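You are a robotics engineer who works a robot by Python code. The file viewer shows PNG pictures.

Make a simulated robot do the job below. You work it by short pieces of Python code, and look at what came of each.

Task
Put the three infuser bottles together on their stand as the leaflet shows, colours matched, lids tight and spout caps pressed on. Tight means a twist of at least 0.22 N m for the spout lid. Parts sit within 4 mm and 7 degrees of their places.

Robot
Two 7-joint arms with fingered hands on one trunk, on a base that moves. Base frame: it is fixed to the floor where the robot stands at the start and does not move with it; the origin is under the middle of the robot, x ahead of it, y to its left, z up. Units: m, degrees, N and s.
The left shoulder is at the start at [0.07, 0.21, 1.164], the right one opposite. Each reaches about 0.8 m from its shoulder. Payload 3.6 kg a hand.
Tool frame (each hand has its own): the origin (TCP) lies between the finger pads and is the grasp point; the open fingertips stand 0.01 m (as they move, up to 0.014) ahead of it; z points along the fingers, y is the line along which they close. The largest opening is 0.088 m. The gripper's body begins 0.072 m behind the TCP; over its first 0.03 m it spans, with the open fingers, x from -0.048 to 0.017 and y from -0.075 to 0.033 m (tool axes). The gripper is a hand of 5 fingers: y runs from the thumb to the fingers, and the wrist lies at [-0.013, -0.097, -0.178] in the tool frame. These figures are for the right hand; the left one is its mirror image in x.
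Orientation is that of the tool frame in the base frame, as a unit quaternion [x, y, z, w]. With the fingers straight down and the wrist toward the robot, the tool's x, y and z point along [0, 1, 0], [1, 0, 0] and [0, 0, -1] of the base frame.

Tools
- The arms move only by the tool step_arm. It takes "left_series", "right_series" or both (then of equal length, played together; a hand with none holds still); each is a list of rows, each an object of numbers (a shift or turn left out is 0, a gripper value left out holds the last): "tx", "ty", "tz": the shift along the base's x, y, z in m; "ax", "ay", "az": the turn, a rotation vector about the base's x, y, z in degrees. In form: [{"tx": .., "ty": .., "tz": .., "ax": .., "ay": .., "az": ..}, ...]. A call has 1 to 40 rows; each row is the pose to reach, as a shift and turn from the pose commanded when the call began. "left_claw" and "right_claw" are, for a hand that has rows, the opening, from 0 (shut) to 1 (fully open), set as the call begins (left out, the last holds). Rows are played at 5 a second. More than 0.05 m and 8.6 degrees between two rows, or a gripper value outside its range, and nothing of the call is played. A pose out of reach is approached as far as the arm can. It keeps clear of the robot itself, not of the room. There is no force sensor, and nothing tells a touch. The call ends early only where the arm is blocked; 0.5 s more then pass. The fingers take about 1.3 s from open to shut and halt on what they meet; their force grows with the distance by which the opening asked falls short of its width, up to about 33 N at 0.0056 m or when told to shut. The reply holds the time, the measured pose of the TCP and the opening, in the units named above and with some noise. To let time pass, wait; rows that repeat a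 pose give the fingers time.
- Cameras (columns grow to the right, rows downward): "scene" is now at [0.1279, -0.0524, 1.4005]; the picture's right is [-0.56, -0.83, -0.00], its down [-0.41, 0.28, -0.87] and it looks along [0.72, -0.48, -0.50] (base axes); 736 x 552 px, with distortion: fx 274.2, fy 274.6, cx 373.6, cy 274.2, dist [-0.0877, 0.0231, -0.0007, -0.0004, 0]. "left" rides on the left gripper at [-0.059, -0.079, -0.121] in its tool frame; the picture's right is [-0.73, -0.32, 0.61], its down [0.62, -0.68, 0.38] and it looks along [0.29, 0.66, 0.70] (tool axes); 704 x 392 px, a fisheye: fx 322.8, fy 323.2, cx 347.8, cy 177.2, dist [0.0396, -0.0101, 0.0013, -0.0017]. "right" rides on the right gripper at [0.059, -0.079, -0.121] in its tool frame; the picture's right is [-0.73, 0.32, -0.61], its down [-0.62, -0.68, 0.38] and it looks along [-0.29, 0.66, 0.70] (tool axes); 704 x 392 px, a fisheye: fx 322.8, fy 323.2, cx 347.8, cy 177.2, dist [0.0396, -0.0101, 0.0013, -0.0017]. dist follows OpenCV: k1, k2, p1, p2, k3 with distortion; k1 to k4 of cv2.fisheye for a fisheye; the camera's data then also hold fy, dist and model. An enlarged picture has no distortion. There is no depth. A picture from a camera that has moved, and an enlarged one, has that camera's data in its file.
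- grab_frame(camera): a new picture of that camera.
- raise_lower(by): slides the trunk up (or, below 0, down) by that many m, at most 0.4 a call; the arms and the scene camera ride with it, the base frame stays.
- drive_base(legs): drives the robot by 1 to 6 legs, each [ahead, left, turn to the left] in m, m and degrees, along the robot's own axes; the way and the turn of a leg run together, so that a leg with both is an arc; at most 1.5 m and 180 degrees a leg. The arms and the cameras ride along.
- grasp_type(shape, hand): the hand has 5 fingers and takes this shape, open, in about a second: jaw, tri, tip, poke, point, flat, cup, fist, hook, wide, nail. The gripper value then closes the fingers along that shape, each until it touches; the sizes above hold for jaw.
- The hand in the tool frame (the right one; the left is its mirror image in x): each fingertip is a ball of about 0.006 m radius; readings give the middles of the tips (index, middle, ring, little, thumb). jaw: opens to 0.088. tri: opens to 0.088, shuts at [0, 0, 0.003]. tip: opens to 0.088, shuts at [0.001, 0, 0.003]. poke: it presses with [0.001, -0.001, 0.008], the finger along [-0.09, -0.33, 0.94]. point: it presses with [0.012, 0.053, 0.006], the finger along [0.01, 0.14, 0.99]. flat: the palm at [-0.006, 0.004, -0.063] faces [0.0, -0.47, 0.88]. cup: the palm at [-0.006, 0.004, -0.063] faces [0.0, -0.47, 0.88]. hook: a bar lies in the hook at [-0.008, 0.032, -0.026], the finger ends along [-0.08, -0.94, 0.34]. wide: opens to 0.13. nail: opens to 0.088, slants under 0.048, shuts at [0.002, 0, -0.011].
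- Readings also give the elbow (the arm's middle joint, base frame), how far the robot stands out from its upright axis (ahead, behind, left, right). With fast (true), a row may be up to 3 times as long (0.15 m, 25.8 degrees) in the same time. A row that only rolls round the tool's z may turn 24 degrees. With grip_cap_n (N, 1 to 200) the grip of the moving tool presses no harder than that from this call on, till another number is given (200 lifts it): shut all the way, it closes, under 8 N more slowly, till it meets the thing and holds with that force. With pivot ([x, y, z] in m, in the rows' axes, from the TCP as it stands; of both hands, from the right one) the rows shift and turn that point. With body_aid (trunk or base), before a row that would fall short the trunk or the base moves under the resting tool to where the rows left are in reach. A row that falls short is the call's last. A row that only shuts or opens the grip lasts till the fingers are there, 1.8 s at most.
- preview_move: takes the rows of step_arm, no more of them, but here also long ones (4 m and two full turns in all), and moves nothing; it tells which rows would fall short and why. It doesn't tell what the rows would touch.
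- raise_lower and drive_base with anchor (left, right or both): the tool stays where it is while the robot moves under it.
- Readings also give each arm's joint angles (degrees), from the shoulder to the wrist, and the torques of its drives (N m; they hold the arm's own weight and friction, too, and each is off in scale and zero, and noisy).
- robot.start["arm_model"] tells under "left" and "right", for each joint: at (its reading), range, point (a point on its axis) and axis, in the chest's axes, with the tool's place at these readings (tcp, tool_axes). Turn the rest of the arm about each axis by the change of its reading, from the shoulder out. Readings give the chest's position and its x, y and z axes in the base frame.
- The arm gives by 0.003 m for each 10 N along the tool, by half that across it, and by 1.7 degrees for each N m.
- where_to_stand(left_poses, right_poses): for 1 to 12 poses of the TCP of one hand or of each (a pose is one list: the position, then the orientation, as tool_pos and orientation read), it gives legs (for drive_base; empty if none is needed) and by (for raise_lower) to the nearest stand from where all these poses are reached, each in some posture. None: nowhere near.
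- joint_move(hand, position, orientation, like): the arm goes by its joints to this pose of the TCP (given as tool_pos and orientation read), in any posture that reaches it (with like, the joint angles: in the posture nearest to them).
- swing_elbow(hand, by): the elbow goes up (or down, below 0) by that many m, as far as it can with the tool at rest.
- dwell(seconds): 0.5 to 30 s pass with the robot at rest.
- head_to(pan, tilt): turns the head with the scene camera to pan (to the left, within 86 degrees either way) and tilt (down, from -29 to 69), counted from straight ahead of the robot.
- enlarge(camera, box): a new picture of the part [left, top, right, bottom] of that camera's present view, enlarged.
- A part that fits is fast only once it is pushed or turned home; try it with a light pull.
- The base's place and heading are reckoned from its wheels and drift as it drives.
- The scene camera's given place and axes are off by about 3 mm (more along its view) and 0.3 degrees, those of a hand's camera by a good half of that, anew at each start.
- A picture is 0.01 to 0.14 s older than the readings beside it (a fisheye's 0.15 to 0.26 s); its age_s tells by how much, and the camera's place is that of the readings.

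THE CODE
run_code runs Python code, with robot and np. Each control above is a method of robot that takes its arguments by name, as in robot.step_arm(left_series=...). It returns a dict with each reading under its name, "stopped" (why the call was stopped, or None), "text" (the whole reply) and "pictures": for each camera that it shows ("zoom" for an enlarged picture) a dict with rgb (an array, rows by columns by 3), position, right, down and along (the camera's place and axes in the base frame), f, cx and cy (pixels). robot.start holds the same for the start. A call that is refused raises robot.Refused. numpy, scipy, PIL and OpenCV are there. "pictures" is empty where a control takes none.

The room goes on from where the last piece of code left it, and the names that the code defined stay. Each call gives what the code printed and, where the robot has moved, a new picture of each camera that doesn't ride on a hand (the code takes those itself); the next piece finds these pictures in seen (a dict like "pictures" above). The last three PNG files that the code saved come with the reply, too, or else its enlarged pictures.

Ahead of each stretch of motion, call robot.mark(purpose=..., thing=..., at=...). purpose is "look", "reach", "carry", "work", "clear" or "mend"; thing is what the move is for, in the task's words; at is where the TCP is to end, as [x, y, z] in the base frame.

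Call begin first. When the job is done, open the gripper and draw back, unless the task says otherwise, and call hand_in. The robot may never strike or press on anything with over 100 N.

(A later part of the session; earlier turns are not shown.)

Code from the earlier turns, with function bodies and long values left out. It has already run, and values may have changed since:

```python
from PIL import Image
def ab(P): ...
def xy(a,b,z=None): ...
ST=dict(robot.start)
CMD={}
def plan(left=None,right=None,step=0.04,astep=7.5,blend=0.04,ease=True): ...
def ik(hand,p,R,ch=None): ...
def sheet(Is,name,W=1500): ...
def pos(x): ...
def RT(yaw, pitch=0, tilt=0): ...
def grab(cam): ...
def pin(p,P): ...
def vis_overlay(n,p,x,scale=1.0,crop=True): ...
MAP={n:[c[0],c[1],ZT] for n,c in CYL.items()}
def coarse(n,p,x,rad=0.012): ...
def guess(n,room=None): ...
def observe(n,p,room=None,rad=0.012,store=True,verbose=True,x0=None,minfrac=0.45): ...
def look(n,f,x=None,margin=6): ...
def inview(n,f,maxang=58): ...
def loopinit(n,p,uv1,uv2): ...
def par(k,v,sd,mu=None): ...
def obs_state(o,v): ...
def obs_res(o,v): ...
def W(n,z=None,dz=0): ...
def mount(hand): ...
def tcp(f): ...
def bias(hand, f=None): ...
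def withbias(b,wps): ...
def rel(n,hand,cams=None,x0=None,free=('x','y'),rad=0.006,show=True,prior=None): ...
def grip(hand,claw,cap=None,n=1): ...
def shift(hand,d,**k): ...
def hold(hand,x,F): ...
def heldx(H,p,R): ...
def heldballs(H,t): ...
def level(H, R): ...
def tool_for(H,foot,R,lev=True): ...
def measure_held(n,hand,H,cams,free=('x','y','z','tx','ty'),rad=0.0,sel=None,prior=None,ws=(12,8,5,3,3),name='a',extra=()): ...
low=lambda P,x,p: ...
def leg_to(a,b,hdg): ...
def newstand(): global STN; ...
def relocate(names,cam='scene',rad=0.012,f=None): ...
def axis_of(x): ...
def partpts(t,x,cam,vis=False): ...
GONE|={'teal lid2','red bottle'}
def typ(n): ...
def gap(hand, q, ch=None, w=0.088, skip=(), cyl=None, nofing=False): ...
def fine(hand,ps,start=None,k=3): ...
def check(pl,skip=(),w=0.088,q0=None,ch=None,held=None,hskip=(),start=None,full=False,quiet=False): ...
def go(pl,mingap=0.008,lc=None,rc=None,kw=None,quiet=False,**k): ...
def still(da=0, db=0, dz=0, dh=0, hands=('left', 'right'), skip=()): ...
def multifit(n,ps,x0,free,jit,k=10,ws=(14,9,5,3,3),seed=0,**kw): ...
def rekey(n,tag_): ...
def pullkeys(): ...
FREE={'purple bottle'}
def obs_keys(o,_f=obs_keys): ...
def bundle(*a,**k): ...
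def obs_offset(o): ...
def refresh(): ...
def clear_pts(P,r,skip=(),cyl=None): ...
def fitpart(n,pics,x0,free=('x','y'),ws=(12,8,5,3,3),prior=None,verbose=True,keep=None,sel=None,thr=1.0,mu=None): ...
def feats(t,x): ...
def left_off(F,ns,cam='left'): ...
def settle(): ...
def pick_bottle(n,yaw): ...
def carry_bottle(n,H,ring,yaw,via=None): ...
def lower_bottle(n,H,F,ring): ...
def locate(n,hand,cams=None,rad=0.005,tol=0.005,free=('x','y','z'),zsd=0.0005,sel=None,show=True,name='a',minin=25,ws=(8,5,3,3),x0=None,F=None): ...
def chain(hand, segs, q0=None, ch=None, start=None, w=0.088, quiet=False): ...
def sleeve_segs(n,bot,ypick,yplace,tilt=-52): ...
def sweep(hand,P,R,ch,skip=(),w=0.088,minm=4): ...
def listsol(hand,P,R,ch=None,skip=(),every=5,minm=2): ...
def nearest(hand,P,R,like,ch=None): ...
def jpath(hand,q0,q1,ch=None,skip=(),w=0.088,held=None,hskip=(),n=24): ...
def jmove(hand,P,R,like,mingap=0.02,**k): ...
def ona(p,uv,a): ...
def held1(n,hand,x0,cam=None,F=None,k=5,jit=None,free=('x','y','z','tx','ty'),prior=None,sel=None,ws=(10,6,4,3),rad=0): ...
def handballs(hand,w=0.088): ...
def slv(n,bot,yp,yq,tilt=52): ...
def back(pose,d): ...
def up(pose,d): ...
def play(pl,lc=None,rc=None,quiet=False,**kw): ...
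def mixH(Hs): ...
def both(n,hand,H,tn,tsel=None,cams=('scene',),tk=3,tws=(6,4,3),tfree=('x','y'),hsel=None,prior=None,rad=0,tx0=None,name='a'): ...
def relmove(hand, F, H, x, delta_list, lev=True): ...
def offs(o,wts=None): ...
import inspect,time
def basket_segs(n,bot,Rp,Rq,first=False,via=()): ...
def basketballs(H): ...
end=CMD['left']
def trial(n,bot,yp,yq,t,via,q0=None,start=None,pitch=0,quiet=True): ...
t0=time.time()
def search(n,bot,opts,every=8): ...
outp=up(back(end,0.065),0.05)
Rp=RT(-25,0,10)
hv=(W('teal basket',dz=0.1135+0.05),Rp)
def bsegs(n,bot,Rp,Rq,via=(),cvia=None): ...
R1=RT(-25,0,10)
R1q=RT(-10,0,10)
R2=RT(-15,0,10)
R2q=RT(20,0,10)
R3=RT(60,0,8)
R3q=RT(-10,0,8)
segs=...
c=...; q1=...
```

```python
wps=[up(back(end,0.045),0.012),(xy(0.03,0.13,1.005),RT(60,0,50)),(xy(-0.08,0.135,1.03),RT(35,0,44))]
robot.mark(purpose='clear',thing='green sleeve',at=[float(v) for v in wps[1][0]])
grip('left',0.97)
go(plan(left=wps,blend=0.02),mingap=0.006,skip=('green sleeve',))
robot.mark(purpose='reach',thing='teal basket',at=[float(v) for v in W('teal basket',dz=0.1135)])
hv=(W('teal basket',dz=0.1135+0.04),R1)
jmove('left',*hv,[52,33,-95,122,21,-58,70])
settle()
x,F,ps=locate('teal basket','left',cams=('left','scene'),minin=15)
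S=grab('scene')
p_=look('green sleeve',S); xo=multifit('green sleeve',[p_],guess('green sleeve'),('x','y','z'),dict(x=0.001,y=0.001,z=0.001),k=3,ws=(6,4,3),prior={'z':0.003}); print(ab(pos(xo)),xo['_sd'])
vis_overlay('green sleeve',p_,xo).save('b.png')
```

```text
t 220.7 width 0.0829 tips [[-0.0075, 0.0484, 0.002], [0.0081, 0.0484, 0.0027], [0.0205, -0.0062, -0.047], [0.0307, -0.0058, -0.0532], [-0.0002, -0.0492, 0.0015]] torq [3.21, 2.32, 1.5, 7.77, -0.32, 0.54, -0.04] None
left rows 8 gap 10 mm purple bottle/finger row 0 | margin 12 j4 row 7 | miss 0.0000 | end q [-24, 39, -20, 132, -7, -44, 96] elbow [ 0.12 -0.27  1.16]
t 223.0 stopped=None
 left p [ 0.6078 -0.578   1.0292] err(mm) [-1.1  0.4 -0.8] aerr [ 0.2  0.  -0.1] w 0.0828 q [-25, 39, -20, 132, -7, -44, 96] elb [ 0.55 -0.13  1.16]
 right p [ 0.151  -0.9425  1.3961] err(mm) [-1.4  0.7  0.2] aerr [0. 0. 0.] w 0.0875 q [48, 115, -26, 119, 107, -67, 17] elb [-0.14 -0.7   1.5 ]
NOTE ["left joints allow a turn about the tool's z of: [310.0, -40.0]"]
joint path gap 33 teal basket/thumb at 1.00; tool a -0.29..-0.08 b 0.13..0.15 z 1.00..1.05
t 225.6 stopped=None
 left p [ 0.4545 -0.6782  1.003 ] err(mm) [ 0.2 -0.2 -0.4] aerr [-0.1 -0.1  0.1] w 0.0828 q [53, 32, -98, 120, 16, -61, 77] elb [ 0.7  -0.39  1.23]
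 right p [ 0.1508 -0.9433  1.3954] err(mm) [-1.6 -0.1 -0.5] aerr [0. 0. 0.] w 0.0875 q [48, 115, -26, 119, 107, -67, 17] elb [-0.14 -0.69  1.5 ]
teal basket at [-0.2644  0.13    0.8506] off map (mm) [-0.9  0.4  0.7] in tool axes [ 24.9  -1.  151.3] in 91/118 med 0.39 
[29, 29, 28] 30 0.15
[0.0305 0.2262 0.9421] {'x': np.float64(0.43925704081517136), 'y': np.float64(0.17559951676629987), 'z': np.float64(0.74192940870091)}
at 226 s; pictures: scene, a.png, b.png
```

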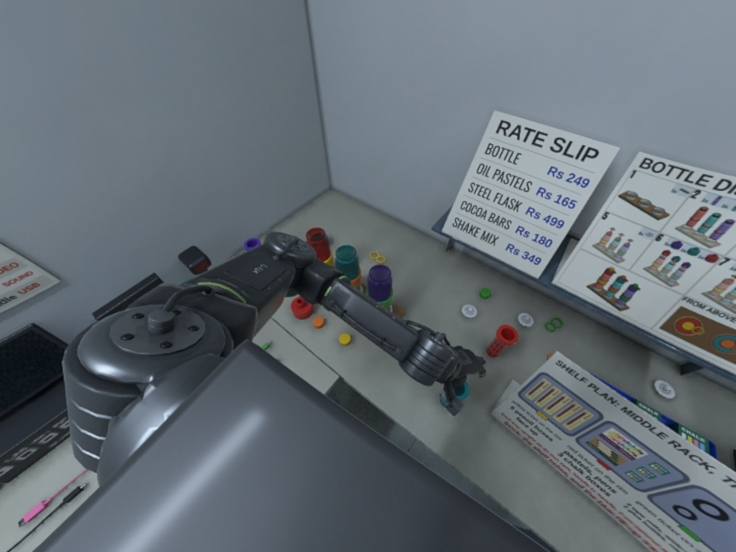

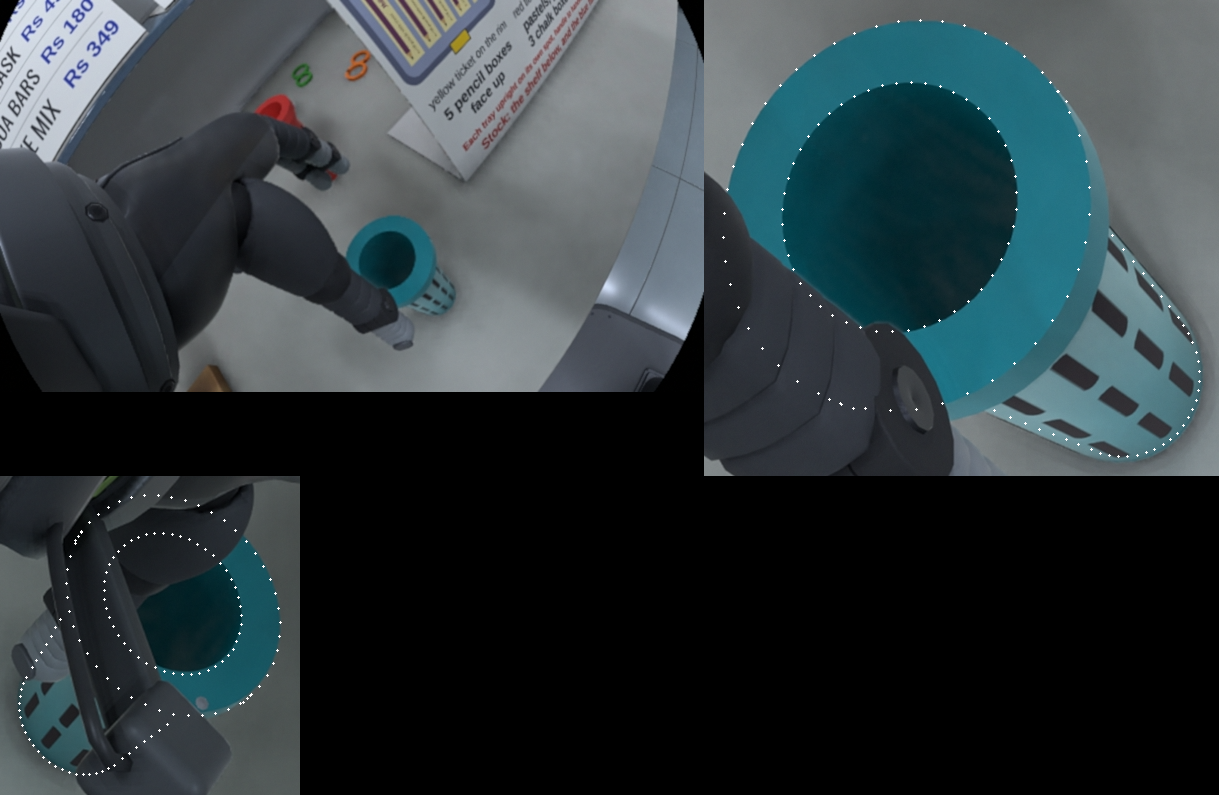

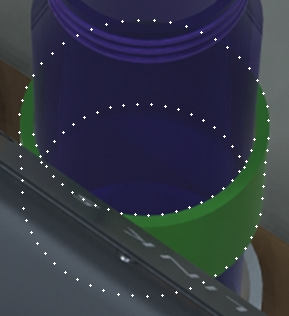

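```python
def pickb(n,x,F,R,cap=8):
    MAP[n][:2]=list(ab(pos(x))[:2]); refresh()
    G=(W(n,dz=0.1165),R); b=bias('left',F['left']); print('bias',b[0]*1000,np.degrees(b[1].as_rotvec()))
    go(plan(left=withbias(b,[up(G,0.015),G]),step=0.02,blend=0.008),mingap=0.003,lc=0.8,w=0.072,skip=(n,n+' tube'))
    grip('left',0.0,cap=cap)
    x2,H,F2,I=held1(n,'left',x); xs,Hs,_,I2=held1(n,'left',x,'scene')
    sheet([Image.fromarray(F2['left']['rgb']),I,I2],'a'); return H,Hs
H,Hs=pickb('teal basket',x,F,R1)
```

```text
bias [-0.3648  0.3514 -0.5486] [-0.0244  0.2266 -0.1957]
left rows 3 gap 19 mm teal basket/fold row 2 | margin 22 j6 row 0 | miss 0.0000 | end q [50, 31, -100, 114, 12, -56, 78] elbow [0.1  0.02 1.22]
t 227.4 stopped=None
 left p [ 0.4534 -0.6761  0.9645] err(mm) [ 0.4  1.2 -1.3] aerr [ 0.3  0.  -0.1] w 0.0695 q [49, 31, -99, 114, 12, -56, 77] elb [ 0.69 -0.38  1.21]
 right p [ 0.1508 -0.9434  1.3953] err(mm) [-1.6 -0.2 -0.6] aerr [0. 0. 0.] w 0.0875 q [48, 115, -26, 119, 107, -67, 17] elb [-0.14 -0.69  1.5 ]
NOTE ["left joints allow a turn about the tool's z of: [340.0, -30.0]"]
t 229.0 width 0.0483 tips [[-0.007, 0.0272, 0.0038], [0.0072, 0.0272, 0.0029], [0.021, -0.0061, -0.0481], [0.0314, -0.0068, -0.053], [0.0002, -0.0337, 0.0024]] torq [10.15, 0.24, 5.1, 4.79, -0.36, 0.35, -0.03] None
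[73, 72, 72, 70, 14] 74 0.12
  left teal basket room [-0.2653  0.1286  0.8512] lean [-0.02  1.42] in tool [ 19.7  -1.  111.8] [-0.177 -0.029 -0.984] sd {'x': 0.19, 'y': 0.15, 'z': 0.11, 'tx': 1.66, 'ty': 1.14} 
[55, 54, 54, 54, 53] 56 0.14
  scene teal basket room [-0.2649  0.1335  0.8488] lean [-0.39  2.55] in tool [ 22.5   3.3 113.7] [-0.18  -0.049 -0.982] sd {'x': 0.44, 'y': 1.09, 'z': 1.01, 'tx': 3.11, 'ty': 7.12}
at 229 s; pictures: scene, a.png
```

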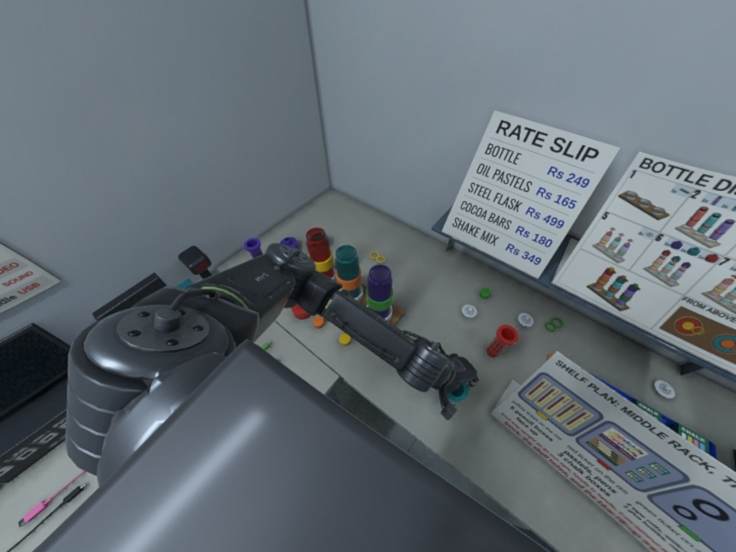

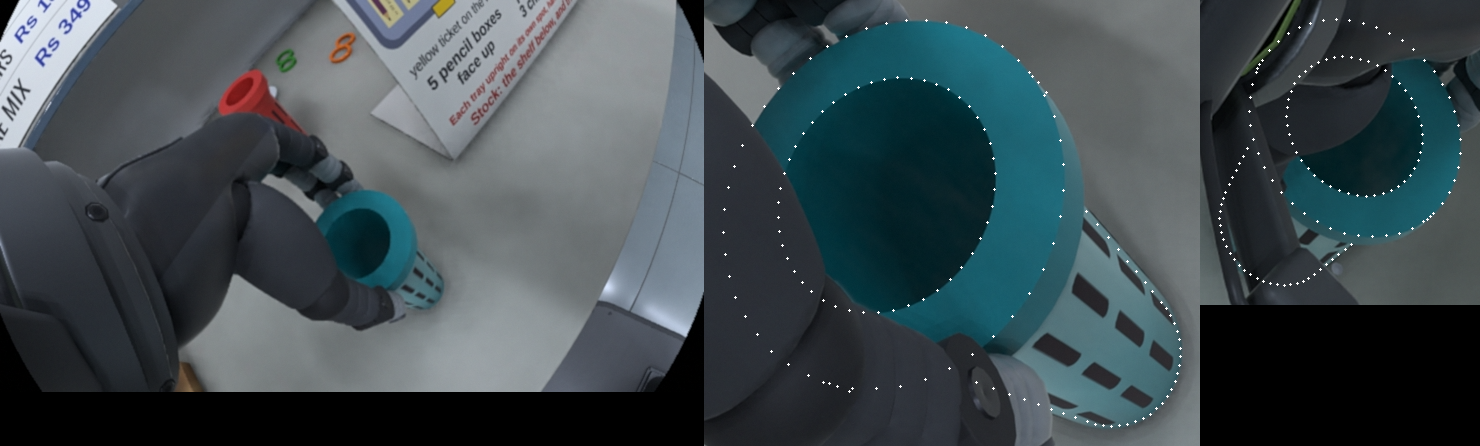

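```python
def carryb(n,bot,H,Rq,via):
    GONE.add(n); FREE.add(n); refresh()
    top=tool_for(H,W(bot,dz=0.197+0.010),Rq); cur=CMD['left']
    pl=plan(left=[up(cur,0.03)]+via+[up(top,0.008),top],blend=0.03)
    robot.mark(purpose='carry',thing=n,at=[float(v) for v in tool_for(H,W(bot,dz=0.197-0.1097),Rq)[0]])
    go(pl,mingap=0.006,held={'left':basketballs(H)},hskip=('table',),w=0.06)
    settle()
    return both(n,'left',H,bot)
o,F=carryb('teal basket','teal bottle',H,R1q,[(xy(-0.2,0.2,1.09),R1),(xy(-0.08,0.24,1.2),R1)])
```

```text
left rows 16 gap 88 mm board/finger row 0 | margin 21 j4 row 6 | miss 0.0001 | end q [82, 83, -88, 104, 94, -49, 6] elbow [ 0.25 -0.14  1.39] | held gap 10 teal bottle neck row 15
t 233.5 stopped=None
 left p [ 0.8472 -0.531   1.1868] err(mm) [-0.1  0.4 -1.1] aerr [ 0.2 -0.1  0.2] w 0.0443 q [78, 84, -84, 104, 94, -49, 6] elb [ 0.73 -0.16  1.39]
 right p [ 0.1512 -0.9436  1.3965] err(mm) [-1.2 -0.4  0.6] aerr [0. 0. 0.] w 0.0875 q [48, 115, -27, 119, 106, -67, 17] elb [-0.14 -0.69  1.5 ]
NOTE ["left joints allow a turn about the tool's z of: [70.0, -60.0]"]
[67, 66, 27, 18, 17] 67 0.13
  left teal basket room [0.169  0.2352 1.078 ] lean [-13.    -3.59] in tool [ 44.8   5.1 103. ] [-0.394 -0.065 -0.917] sd {'x': 0.47, 'y': 0.64, 'z': 0.28, 'tx': 3.95, 'ty': 4.74} 
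[18, 18, 18] 27 0.65
    teal bottle [0.143  0.2248 0.8675] sd {'x': 0.1, 'y': 0.04} part minus target (a,b,z mm) [ 26.   10.4 210.5]
[85, 85, 67, 28, 27] 114 0.43
  scene teal basket room [0.1679 0.2377 1.0768] lean [-11.99  -2.31] in tool [ 44.3   7.8 104.2] [-0.371 -0.078 -0.925] sd {'x': 0.56, 'y': 0.17, 'z': 0.54, 'tx': 1.5, 'ty': 1.3} 
[65, 65, 64] 79 0.37
    teal bottle [0.1442 0.2257 0.8675] sd {'x': 0.07, 'y': 0.07} part minus target (a,b,z mm) [ 23.7  12.  209.3]
at 234 s; pictures: scene, a.png
```

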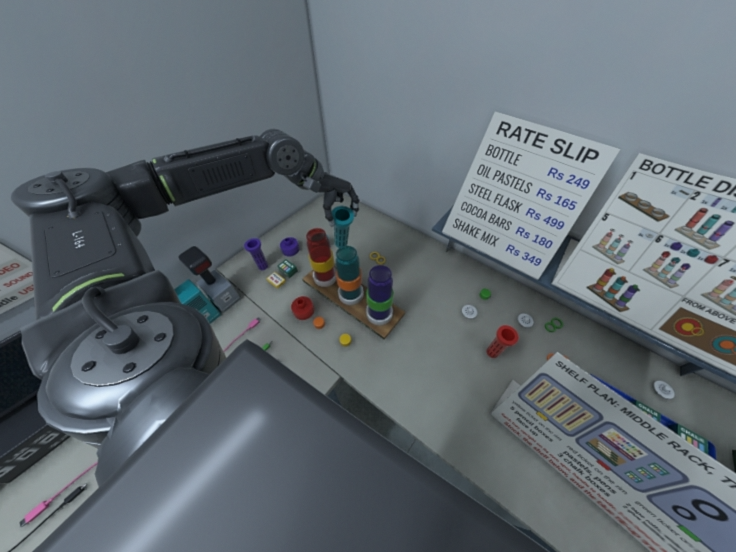

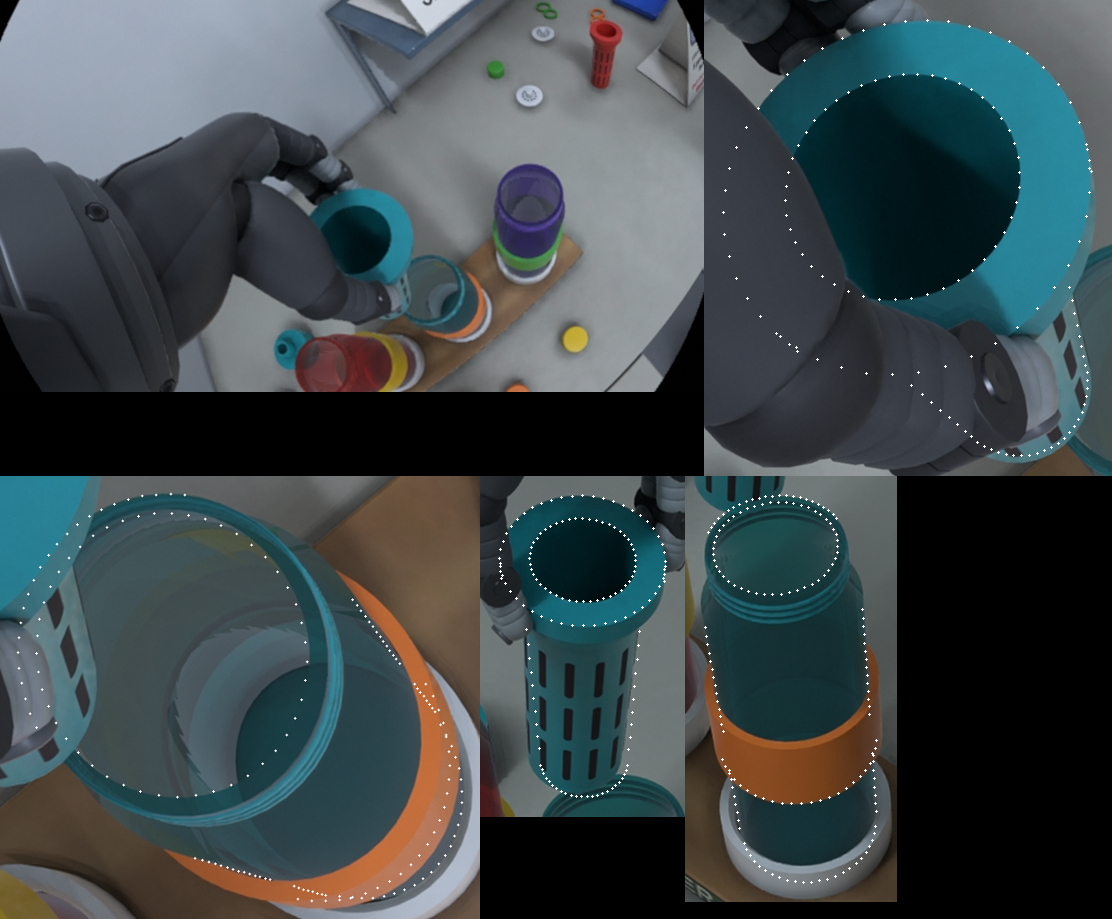

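```python
print(ST['left_fingertips'])
H=mixH([v[1] for v in o.values()])
o,F=both('teal basket','left',H,'teal bottle',prior={'tx':1,'ty':1})
H=mixH([v[1] for v in o.values()])
o,F=both('teal basket','left',H,'teal bottle',prior={'tx':1,'ty':1})
Image.fromarray(look('teal basket',F['scene'],o['scene'][0],margin=14)['rgb']).save('b.png')
```

```text
[[-0.0072, 0.0259, 0.0043], [0.0068, 0.0254, 0.0024], [0.021, -0.0044, -0.0555], [0.0315, -0.0056, -0.0591], [0.0008, -0.0331, 0.0031]]
[72, 72, 71, 71, 71] 75 0.1
  left teal basket room [0.1695 0.2342 1.0785] lean [-12.96  -4.07] in tool [ 45.    4.1 102.5] [-0.396 -0.057 -0.916] sd {'x': 0.15, 'y': 0.16, 'z': 0.12, 'tx': 1.48, 'ty': 1.35} 
[19, 19, 18] 27 0.67
    teal bottle [0.1431 0.2248 0.8675] sd {'x': 0.1, 'y': 0.04} part minus target (a,b,z mm) [ 26.4   9.4 211. ]
[103, 102, 102, 100, 99] 119 0.15
  scene teal basket room [0.1706 0.2354 1.0782] lean [-12.92  -3.93] in tool [ 46.4   5.1 102.5] [-0.395 -0.059 -0.917] sd {'x': 0.47, 'y': 0.13, 'z': 0.4, 'tx': 1.36, 'ty': 1.12} 
[67, 67, 66] 81 0.36
    teal bottle [0.1442 0.2257 0.8675] sd {'x': 0.07, 'y': 0.07} part minus target (a,b,z mm) [ 26.4   9.7 210.7]
[73, 72, 72, 72, 72] 75 0.09
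  left teal basket room [0.1695 0.2341 1.0785] lean [-12.96  -4.08] in tool [ 45.    4.  102.4] [-0.396 -0.057 -0.916] sd {'x': 0.15, 'y': 0.15, 'z': 0.12, 'tx': 1.46, 'ty': 1.32} 
[19, 19, 19] 26 0.75
    teal bottle [0.1431 0.2249 0.8675] sd {'x': 0.09, 'y': 0.04} part minus target (a,b,z mm) [ 26.3   9.2 211.1]
[103, 100, 99, 99, 99] 118 0.15
  scene teal basket room [0.1708 0.2354 1.0781] lean [-12.91  -3.99] in tool [ 46.5   5.  102.6] [-0.395 -0.058 -0.917] sd {'x': 0.47, 'y': 0.13, 'z': 0.4, 'tx': 1.38, 'ty': 1.16} 
[66, 66, 66] 79 0.37
    teal bottle [0.1442 0.2257 0.8675] sd {'x': 0.07, 'y': 0.07} part minus target (a,b,z mm) [ 26.6   9.6 210.6]
at 234 s; pictures: a.png, b.png
```

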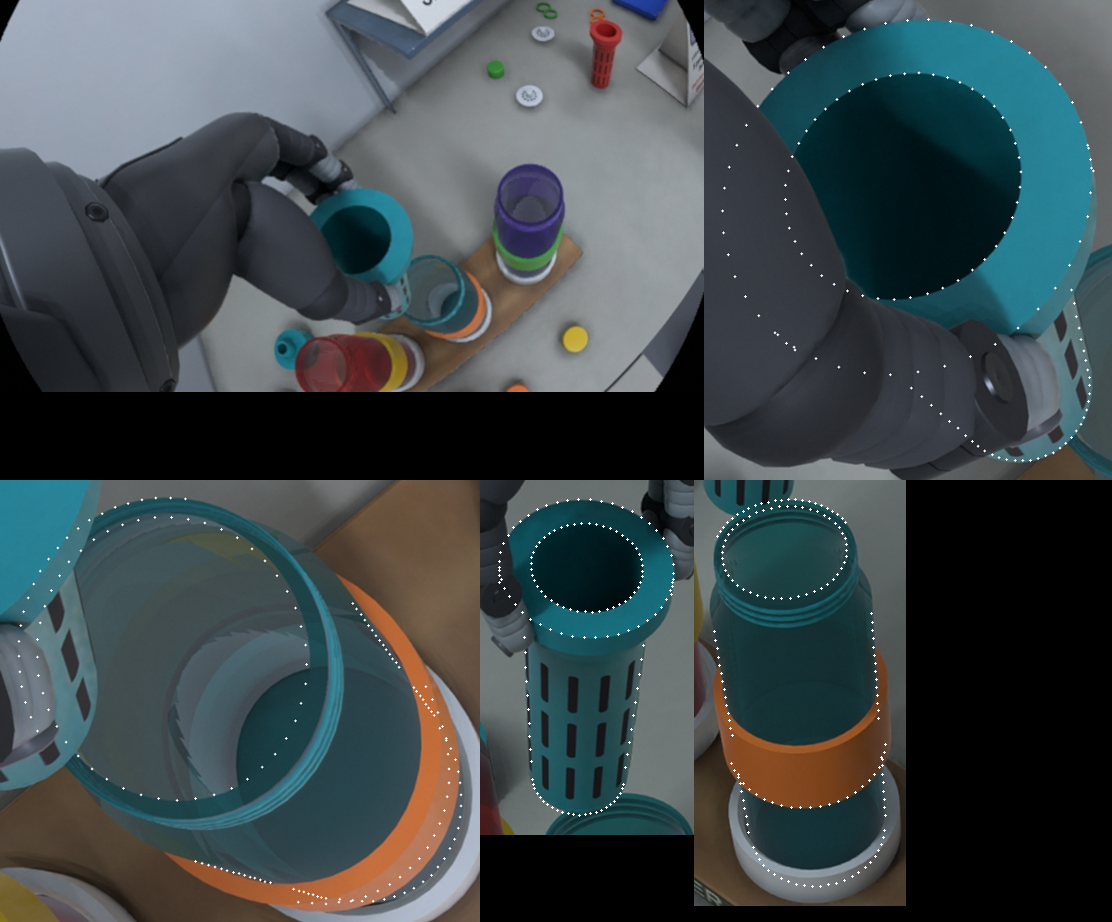

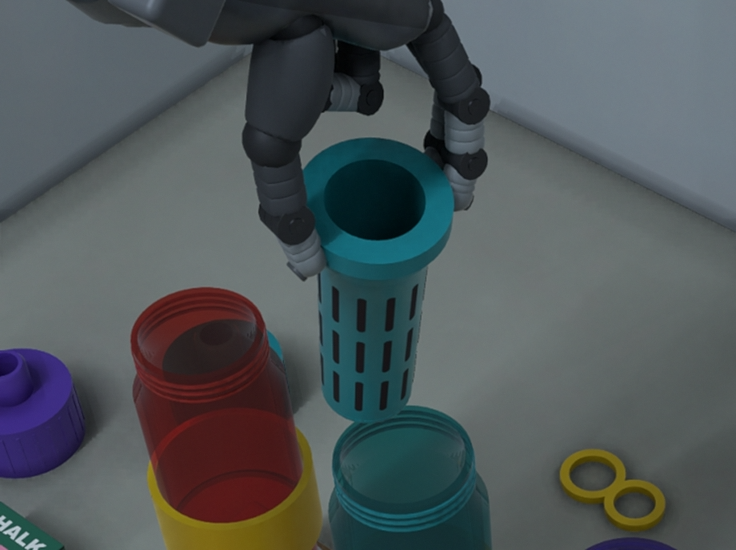

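```python
H=mixH([v[1] for v in o.values()]); d=offs(o); print(d*1000)
wps,b=relmove('left',F,H,None,[[d[0],d[1],d[2]+0.197+0.007]])
pl=plan(left=wps,step=0.015,astep=5,blend=0.0)
go(pl,mingap=0.003,w=0.06)
settle()
o,F=both('teal basket','left',H,'teal bottle',prior={'tx':1,'ty':1}); print(ST['left_fingertips'])
```

```text
[ -27.1944   -7.0205 -210.838 ]
left rows 5 gap 106 mm teal bottle neck/finger row 4 | margin 31 j6 row 4 | miss 0.0001 | end q [76, 82, -83, 95, 113, -50, -5] elbow [ 0.25 -0.13  1.39]
t 235.5 stopped=None
 left p [ 0.8442 -0.5307  1.1845] err(mm) [-0.6  0.   0.2] aerr [-0.  -0.   0.1] w 0.0457 q [75, 82, -83, 95, 114, -50, -5] elb [ 0.73 -0.17  1.38]
 right p [ 0.1513 -0.9436  1.3964] err(mm) [-1.1 -0.4  0.5] aerr [0. 0. 0.] w 0.0875 q [48, 115, -27, 119, 107, -67, 17] elb [-0.14 -0.69  1.5 ]
NOTE ["left joints allow a turn about the tool's z of: [50.0, -110.0]"]
[79, 79, 79, 79, 79] 82 0.11
  left teal basket room [0.1446 0.2265 1.0728] lean [-0.95 -0.26] in tool [ 46.3   3.7 101.6] [-0.412 -0.056 -0.91 ] sd {'x': 0.13, 'y': 0.08, 'z': 0.1, 'tx': 1.15, 'ty': 0.74} 
[11, 10, 2] 21 0.96
    teal bottle [0.1428 0.2259 0.8675] sd {'x': 0.06, 'y': 0.08} part minus target (a,b,z mm) [  1.8   0.7 205.3]
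[105, 105, 105, 105, 105] 119 0.29
  scene teal basket room [0.1478 0.2289 1.0694] lean [-1.45 -0.4 ] in tool [ 50.9   5.5 103.1] [-0.42  -0.058 -0.906] sd {'x': 0.44, 'y': 0.15, 'z': 0.43, 'tx': 1.33, 'ty': 1.29} 
[62, 61, 61] 74 0.36
    teal bottle [0.1442 0.2257 0.8675] sd {'x': 0.07, 'y': 0.08} part minus target (a,b,z mm) [  3.6   3.2 201.9]
[[-0.0072, 0.0259, 0.0043], [0.0068, 0.0246, 0.0029], [0.021, -0.0044, -0.0555], [0.0315, -0.0056, -0.0591], [-0.0011, -0.0331, 0.0028]]
at 236 s; pictures: scene, a.png
```

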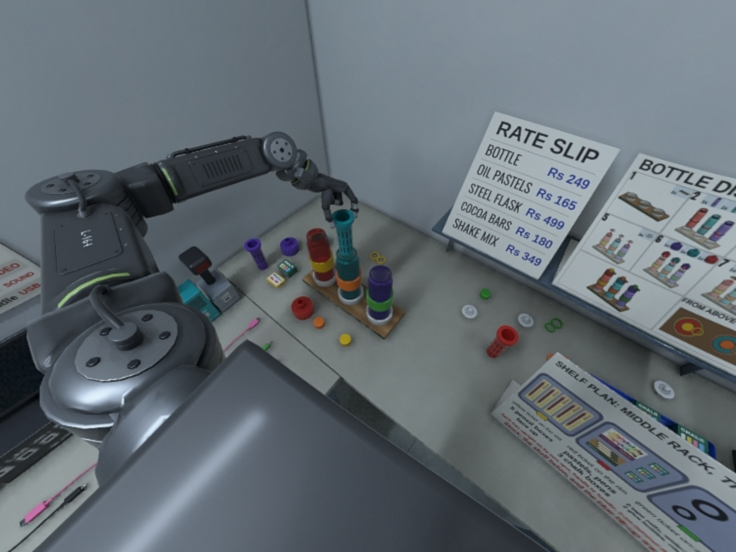

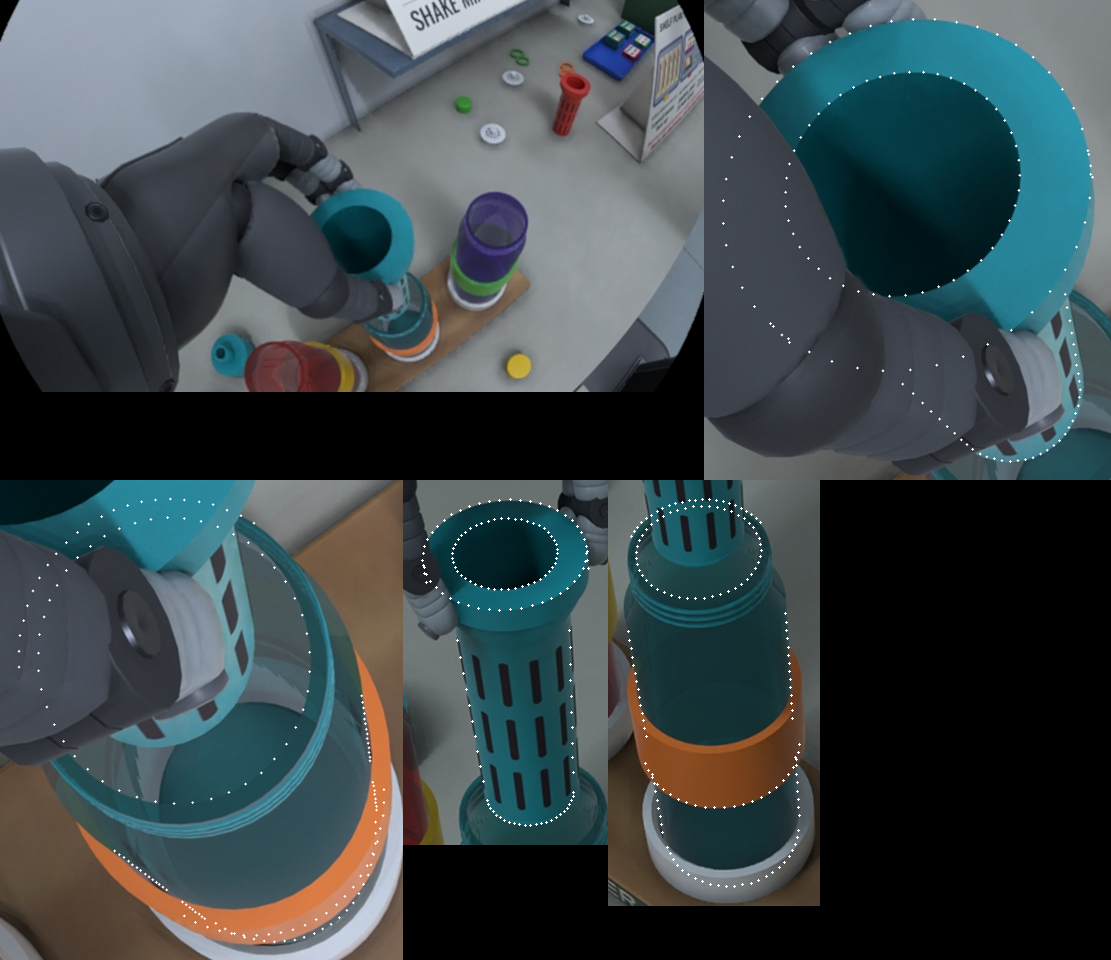

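```python
def tipsin(H,hand='left',k=(0,1,4)):
    T=np.array(ST[hand+'_fingertips'])[list(k)]-H['c']; h=T@H['ax']; r=np.linalg.norm(T-np.outer(h,H['ax']),axis=1); print('tips: height',np.round(h*1000,1),'radius',np.round(r*1000,1)); return h,r
H=o['left'][1]; h,r=tipsin(H); foot=pos(o['left'][0]); T=W('teal bottle'); d=T-foot
zf=0.197-(h.min()-0.006)+0.002; print('foot ends at',zf)
wps,b=relmove('left',F,H,None,[[d[0],d[1],-0.008],[d[0],d[1],d[2]+zf]])
pl=plan(left=wps,step=0.022,blend=0.004)
go(pl,mingap=-0.001,w=0.05)
settle()
o,F=both('teal basket','left',H,'teal bottle',prior={'tx':1,'ty':1}); tipsin(o['left'][1])
```

```text
tips: height [109.3 104.9 111.5] radius [29.7 27.3 30.6]
foot ends at 0.10013127868433296
left rows 7 gap 2 mm teal bottle neck/finger row 6 | margin 31 j6 row 0 | miss 0.0001 | end q [64, 76, -87, 87, 121, -38, -19] elbow [ 0.24 -0.11  1.36]
t 238.0 stopped=None
 left p [ 0.8472 -0.5303  1.081 ] err(mm) [ 1.4 -0.6  1.8] aerr [-0.3 -0.1  0.1] w 0.0438 q [65, 76, -89, 86, 123, -37, -20] elb [ 0.74 -0.19  1.36]
 right p [ 0.1503 -0.9439  1.3961] err(mm) [-2.1 -0.7  0.2] aerr [0. 0. 0.] w 0.0875 q [49, 115, -27, 119, 106, -66, 17] elb [-0.14 -0.69  1.5 ]
NOTE ["left joints allow a turn about the tool's z of: [50.0, -130.0]"]
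[70, 69, 69, 69, 68] 73 0.19
  left teal basket room [0.1439 0.2273 0.9681] lean [-0.06  0.3 ] in tool [ 46.3   3.5 101.3] [-0.41  -0.056 -0.911] sd {'x': 0.11, 'y': 0.18, 'z': 0.12, 'tx': 0.91, 'ty': 1.3} 
[5, 4, 3] 9 0.56
    teal bottle [0.1437 0.2264 0.8675] sd {'x': 0.09, 'y': 0.14} part minus target (a,b,z mm) [  0.2   0.9 100.6]
[106, 106, 105, 105, 104] 116 0.16
  scene teal basket room [0.1463 0.2293 0.9668] lean [-0.77  0.61] in tool [ 49.3   5.1 101.3] [-0.418 -0.066 -0.906] sd {'x': 0.47, 'y': 0.18, 'z': 0.5, 'tx': 1.42, 'ty': 1.41} 
[30, 29, 29] 35 0.5
    teal bottle [0.1443 0.2257 0.8675] sd {'x': 0.11, 'y': 0.1} part minus target (a,b,z mm) [ 2.   3.6 99.3]
tips: height [109.  104.6 110.8] radius [30.  27.4 30.2]
at 238 s; pictures: scene, a.png
```

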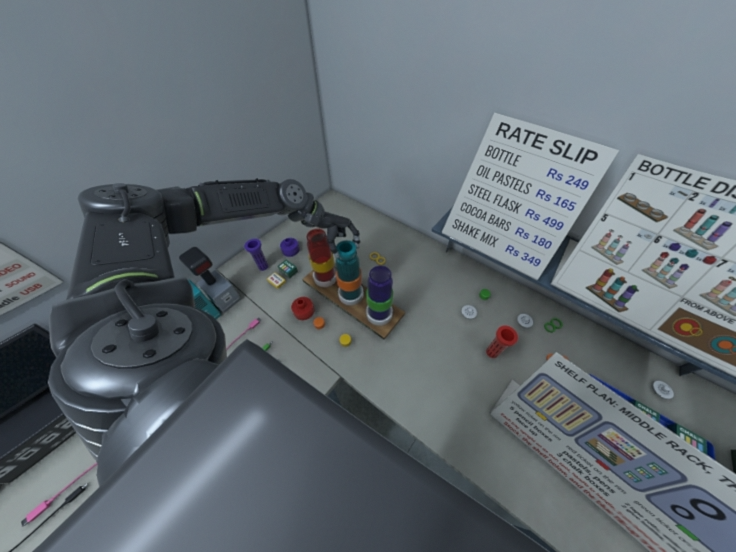

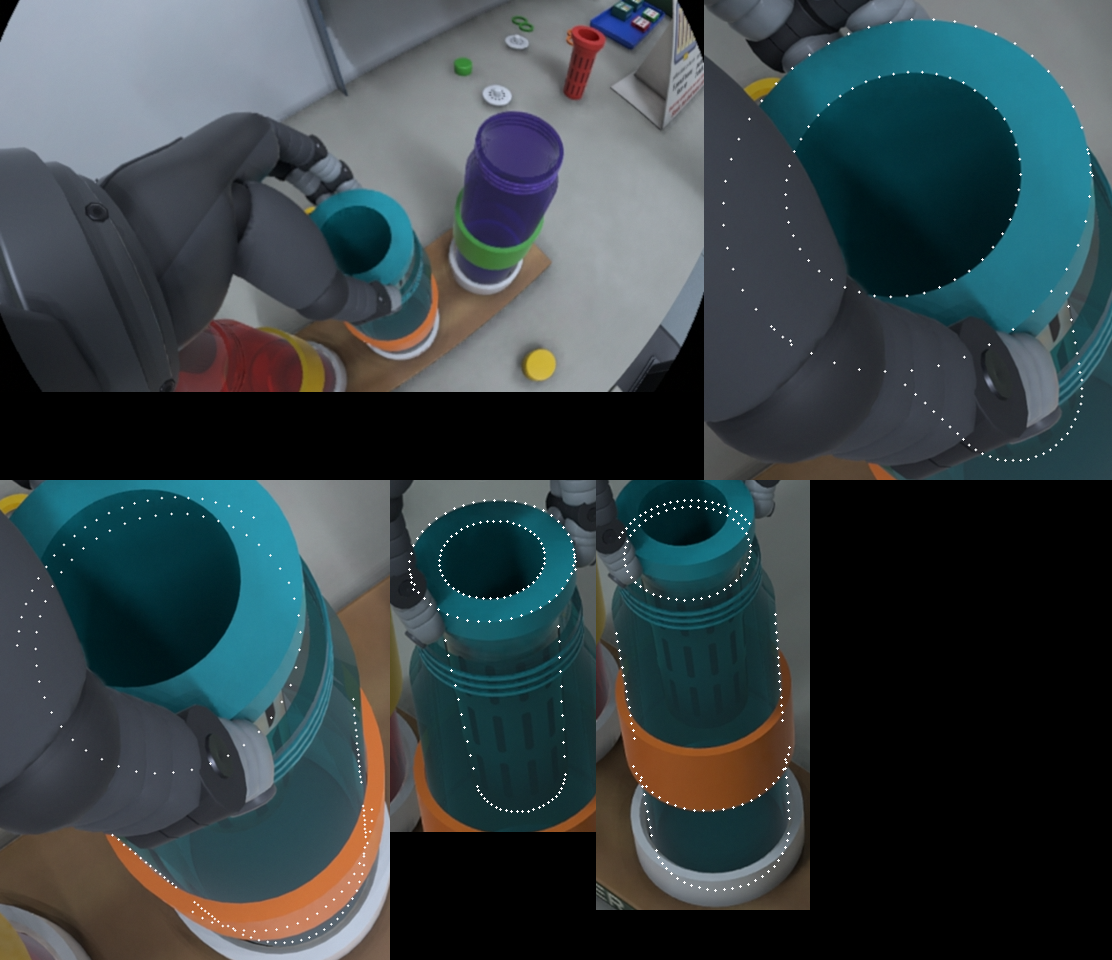

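```python
end=CMD['left']
robot.mark(purpose='clear',thing='teal basket',at=[float(v) for v in end[0]+[0,0,0.04]])
grip('left',0.8)
MAP['teal basket']=[*MAP['teal bottle'][:2],MAP['teal bottle'][2]+0.197-0.1097]; GONE.discard('teal basket'); refresh()
S=grab('scene'); p_=look('teal basket',S); xo=multifit('teal basket',[p_],{**guess('teal basket'),'tx':0,'ty':0},('x','y','z','tx','ty'),dict(x=0.001,y=0.001,z=0.001),k=3,ws=(6,4,3),prior={'z':0.003,'tx':0.03,'ty':0.03}); print(ab(pos(xo)),np.degrees([xo['tx'],xo['ty']]),MAP['teal basket'])
x_,H_,F_,I=held1('teal basket','left',guess('teal basket'))
sheet([vis_overlay('teal basket',p_,xo),I],'a')
R2=RT(-25,0,0);R2q=RT(15,0,0)
segs=bsegs('red basket','red bottle',R2,R2q,via=[up(end,0.045),(xy(-0.05,0.27,1.13),R2),(xy(-0.26,0.31,1.05),R2)],cvia=[(W('red basket',dz=0.1135+0.03),R2),(xy(-0.22,0.3,1.10),R2),(xy(-0.08,0.25,1.205),R2)])
chain('left',segs,w=0.072)
```

```text
t 240.1 width 0.0726 tips [[-0.0077, 0.0409, 0.0041], [0.0076, 0.0426, 0.0034], [0.0204, -0.0066, -0.0486], [0.0313, -0.0064, -0.0533], [-0.0001, -0.0419, 0.0027]] torq [10.51, 4.37, 6.5, 0.13, 0.33, 0.22, -0.01] None
[107, 106, 106] 123 0.19
[0.1446 0.2254 0.9553] [0.02   0.2815] [np.float64(0.1441267716638578), np.float64(0.2256175336063384), np.float64(0.9547746137954077)]
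[66, 66, 65, 61, 61] 70 0.18
  left teal basket room [0.1451 0.2255 0.9559] lean [-0.54  0.78] in tool [ 51.3   3.8 110.8] [-0.417 -0.074 -0.906] sd {'x': 0.16, 'y': 0.68, 'z': 0.26, 'tx': 1.32, 'ty': 4.95} 
  reach    left rows 16 gap 12 mm teal basket/finger row 0 | margin 27 j6 row 11 | miss 0.0001 | end q [61, 5, -97, 64, 36, -43, 53] elbow [-0.03  0.09  1.25]
  carry    left rows 19 gap 31 mm red basket/fold row 0 | margin 21 j6 row 8 | miss 0.0001 | end q [82, 87, -88, 100, 71, -51, 30] elbow [ 0.26 -0.16  1.4 ] | held gap 10 red bottle neck row 18
  down     left rows 5 gap 30 mm red bottle neck/fold row 4 | margin 32 j6 row 0 | miss 0.0001 | end q [71, 81, -96, 93, 60, -32, 40] elbow [ 0.25 -0.14  1.37]
  up       left rows 1 gap 50 mm red bottle neck/fold row 0 | margin 43 j6 row 0 | miss 0.0001 | end q [75, 84, -94, 96, 64, -38, 36] elbow [ 0.25 -0.15  1.38]
at 240 s; pictures: scene, a.png
```

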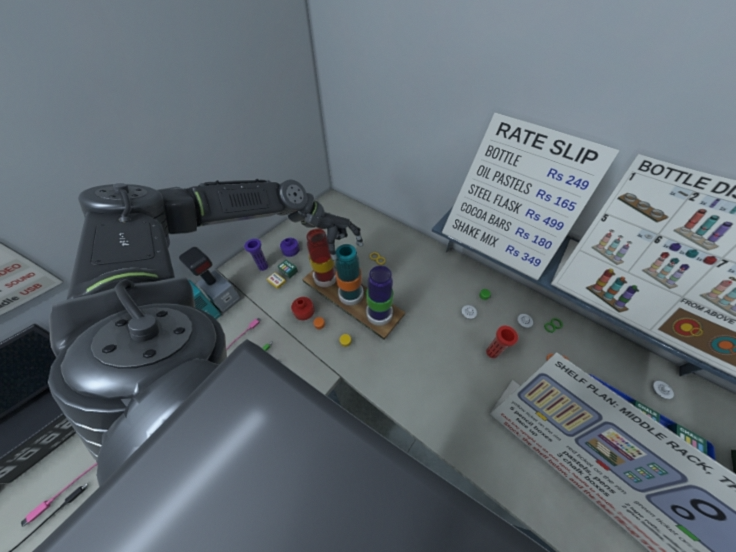

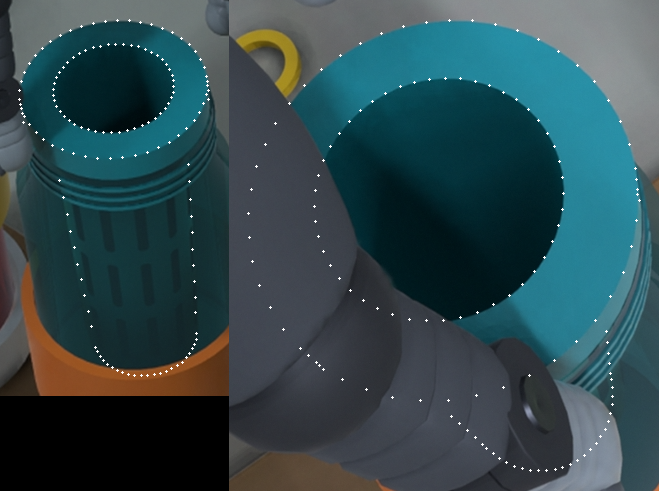

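```python
robot.mark(purpose='reach',thing='red basket',at=[float(v) for v in W('red basket',dz=0.118)])
hv=(W('red basket',dz=0.118+0.025),R2)
go(plan(left=[up(end,0.045),(xy(-0.05,0.27,1.13),R2),(xy(-0.27,0.315,1.04),R2),hv],blend=0.03),mingap=0.006,w=0.072)
settle()
x,F,ps=locate('red basket','left',cams=('left','scene'),minin=15)
```

```text
left rows 15 gap 12 mm teal basket/finger row 0 | margin 28 j6 row 11 | miss 0.0001 | end q [64, 7, -96, 69, 38, -47, 53] elbow [-0.02  0.09  1.26]
t 244.0 stopped=None
 left p [ 0.5307 -0.8657  0.9939] err(mm) [-1.2 -0.2  1. ] aerr [ 0.1  0.2 -0.1] w 0.0723 q [63, 8, -94, 71, 37, -48, 53] elb [ 0.64 -0.51  1.26]
 right p [ 0.1507 -0.9441  1.3959] err(mm) [-1.7 -0.9  0. ] aerr [0. 0. 0.] w 0.0875 q [49, 116, -27, 120, 106, -66, 17] elb [-0.14 -0.69  1.5 ]
NOTE ["left joints allow a turn about the tool's z of: [20.0, -70.0]"]
red basket at [-0.3049  0.3297  0.8507] off map (mm) [ 0.  -0.2  0.7] in tool axes [  1.1  -0.  143.6] in 130/192 med 0.62
at 244 s; pictures: scene, a.png
```

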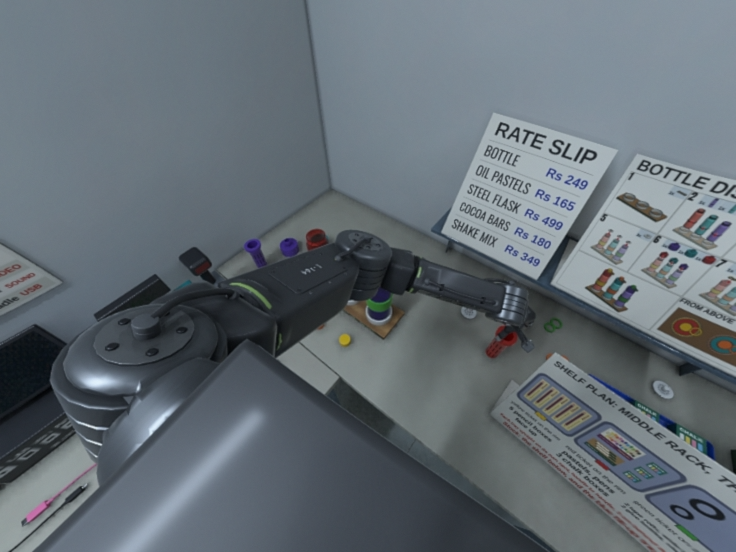

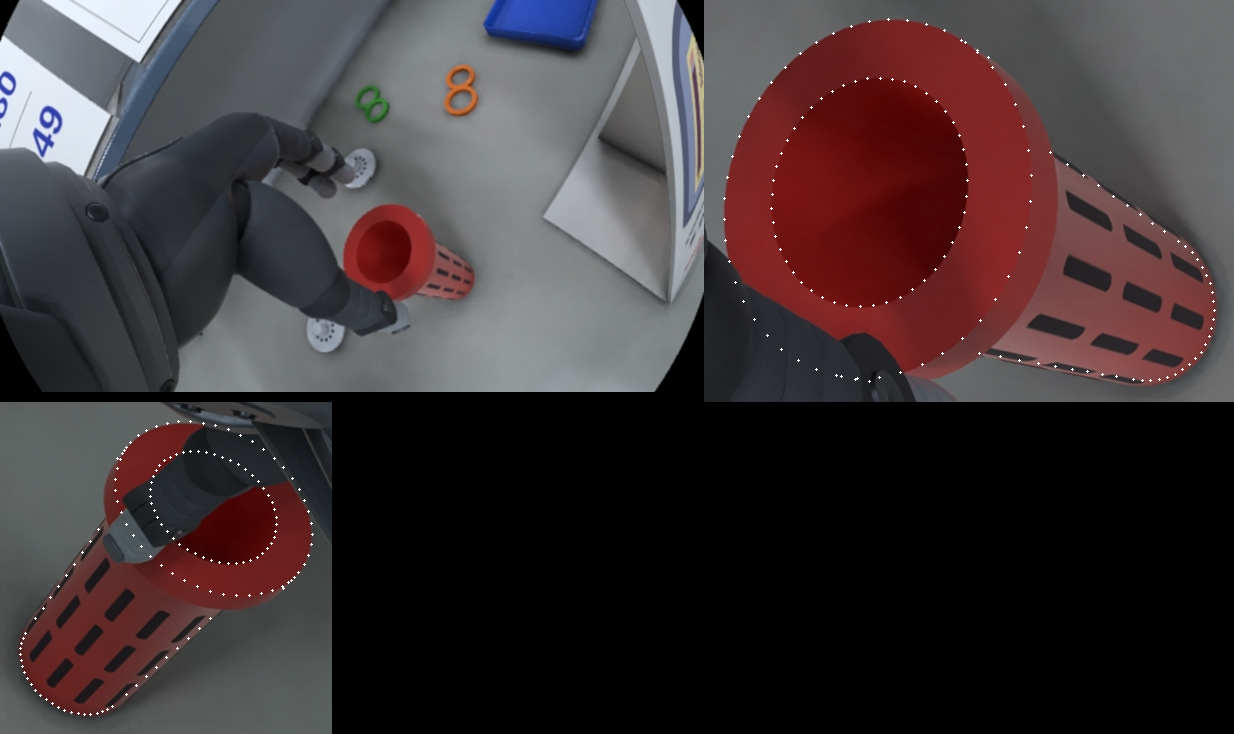

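```python
def pickb(n,x,F,R,cap=8):
    MAP[n][:2]=list(ab(pos(x))[:2]); refresh()
    G=(pos(x)+[0,0,0.1185],R); b=bias('left',F['left']); print('bias',b[0]*1000,np.degrees(b[1].as_rotvec()))
    go(plan(left=withbias(b,[G]),step=0.016,blend=0),mingap=0.003,lc=0.8,w=0.072,skip=(n,n+' tube'))
    f=grab('left'); H0=hold('left',x,{'left':f}); h,r=tipsin(H0)
    assert 0.1125<h.mean()<0.1170,'height off'
    return close_b(n,x,cap)
def close_b(n,x,cap):
    grip('left',0.0,cap=cap)
    x2,H,F2,I=held1(n,'left',x); xs,Hs,_,I2=held1(n,'left',x,'scene'); tipsin(H)
    sheet([Image.fromarray(F2['left']['rgb']),I,I2],'a'); return H,Hs
H,Hs=pickb('red basket',x,F,R2)
```

```text
bias [ 0.4445  0.6904 -1.3965] [-0.1295 -0.2608 -0.0118]
left rows 2 gap 25 mm red basket/fold row 1 | margin 29 j2 row 1 | miss 0.0000 | end q [61, 6, -95, 66, 35, -44, 52] elbow [-0.03  0.09  1.25]
t 245.9 stopped=None
 left p [ 0.5309 -0.865   0.9696] err(mm) [-1.4 -0.   1.8] aerr [ 0.1  0.1 -0. ] w 0.0723 q [60, 7, -95, 67, 35, -45, 52] elb [ 0.63 -0.51  1.25]
 right p [ 0.1506 -0.9444  1.3958] err(mm) [-1.8 -1.2 -0.1] aerr [0. 0. 0.] w 0.0875 q [49, 116, -27, 120, 106, -66, 17] elb [-0.14 -0.69  1.5 ]
NOTE ["left joints allow a turn about the tool's z of: [20.0, -70.0]"]
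tips: height [113.1 113.9 114.6] radius [40.5 41.9 43.2]
t 247.6 width 0.0499 tips [[-0.0068, 0.0291, 0.0031], [0.0071, 0.0299, 0.0039], [0.021, -0.0053, -0.047], [0.0295, -0.0074, -0.0528], [0.0007, -0.033, 0.003]] torq [16.17, -2.24, 5.43, 2.6, -0.26, 0.3, 0.01] None
[85, 85, 74, 74, 74] 97 0.21
  left red basket room [-0.3052  0.3272  0.8505] lean [0.05 0.91] in tool [ -2.2  -0.5 118.9] [ 0.007 -0.017 -1.   ] sd {'x': 0.11, 'y': 0.11, 'z': 0.1, 'tx': 0.89, 'ty': 0.88} 
[46, 46, 46, 46, 46] 55 0.25
  scene red basket room [-0.3059  0.3294  0.8502] lean [0.47 1.26] in tool [ -1.9   1.7 119.2] [ 0.015 -0.022 -1.   ] sd {'x': 0.22, 'y': 0.45, 'z': 0.83, 'tx': 1.04, 'ty': 1.25} 
tips: height [115.3 114.6 116.5] radius [32.  33.4 30.6]
at 248 s; pictures: scene, a.png
```

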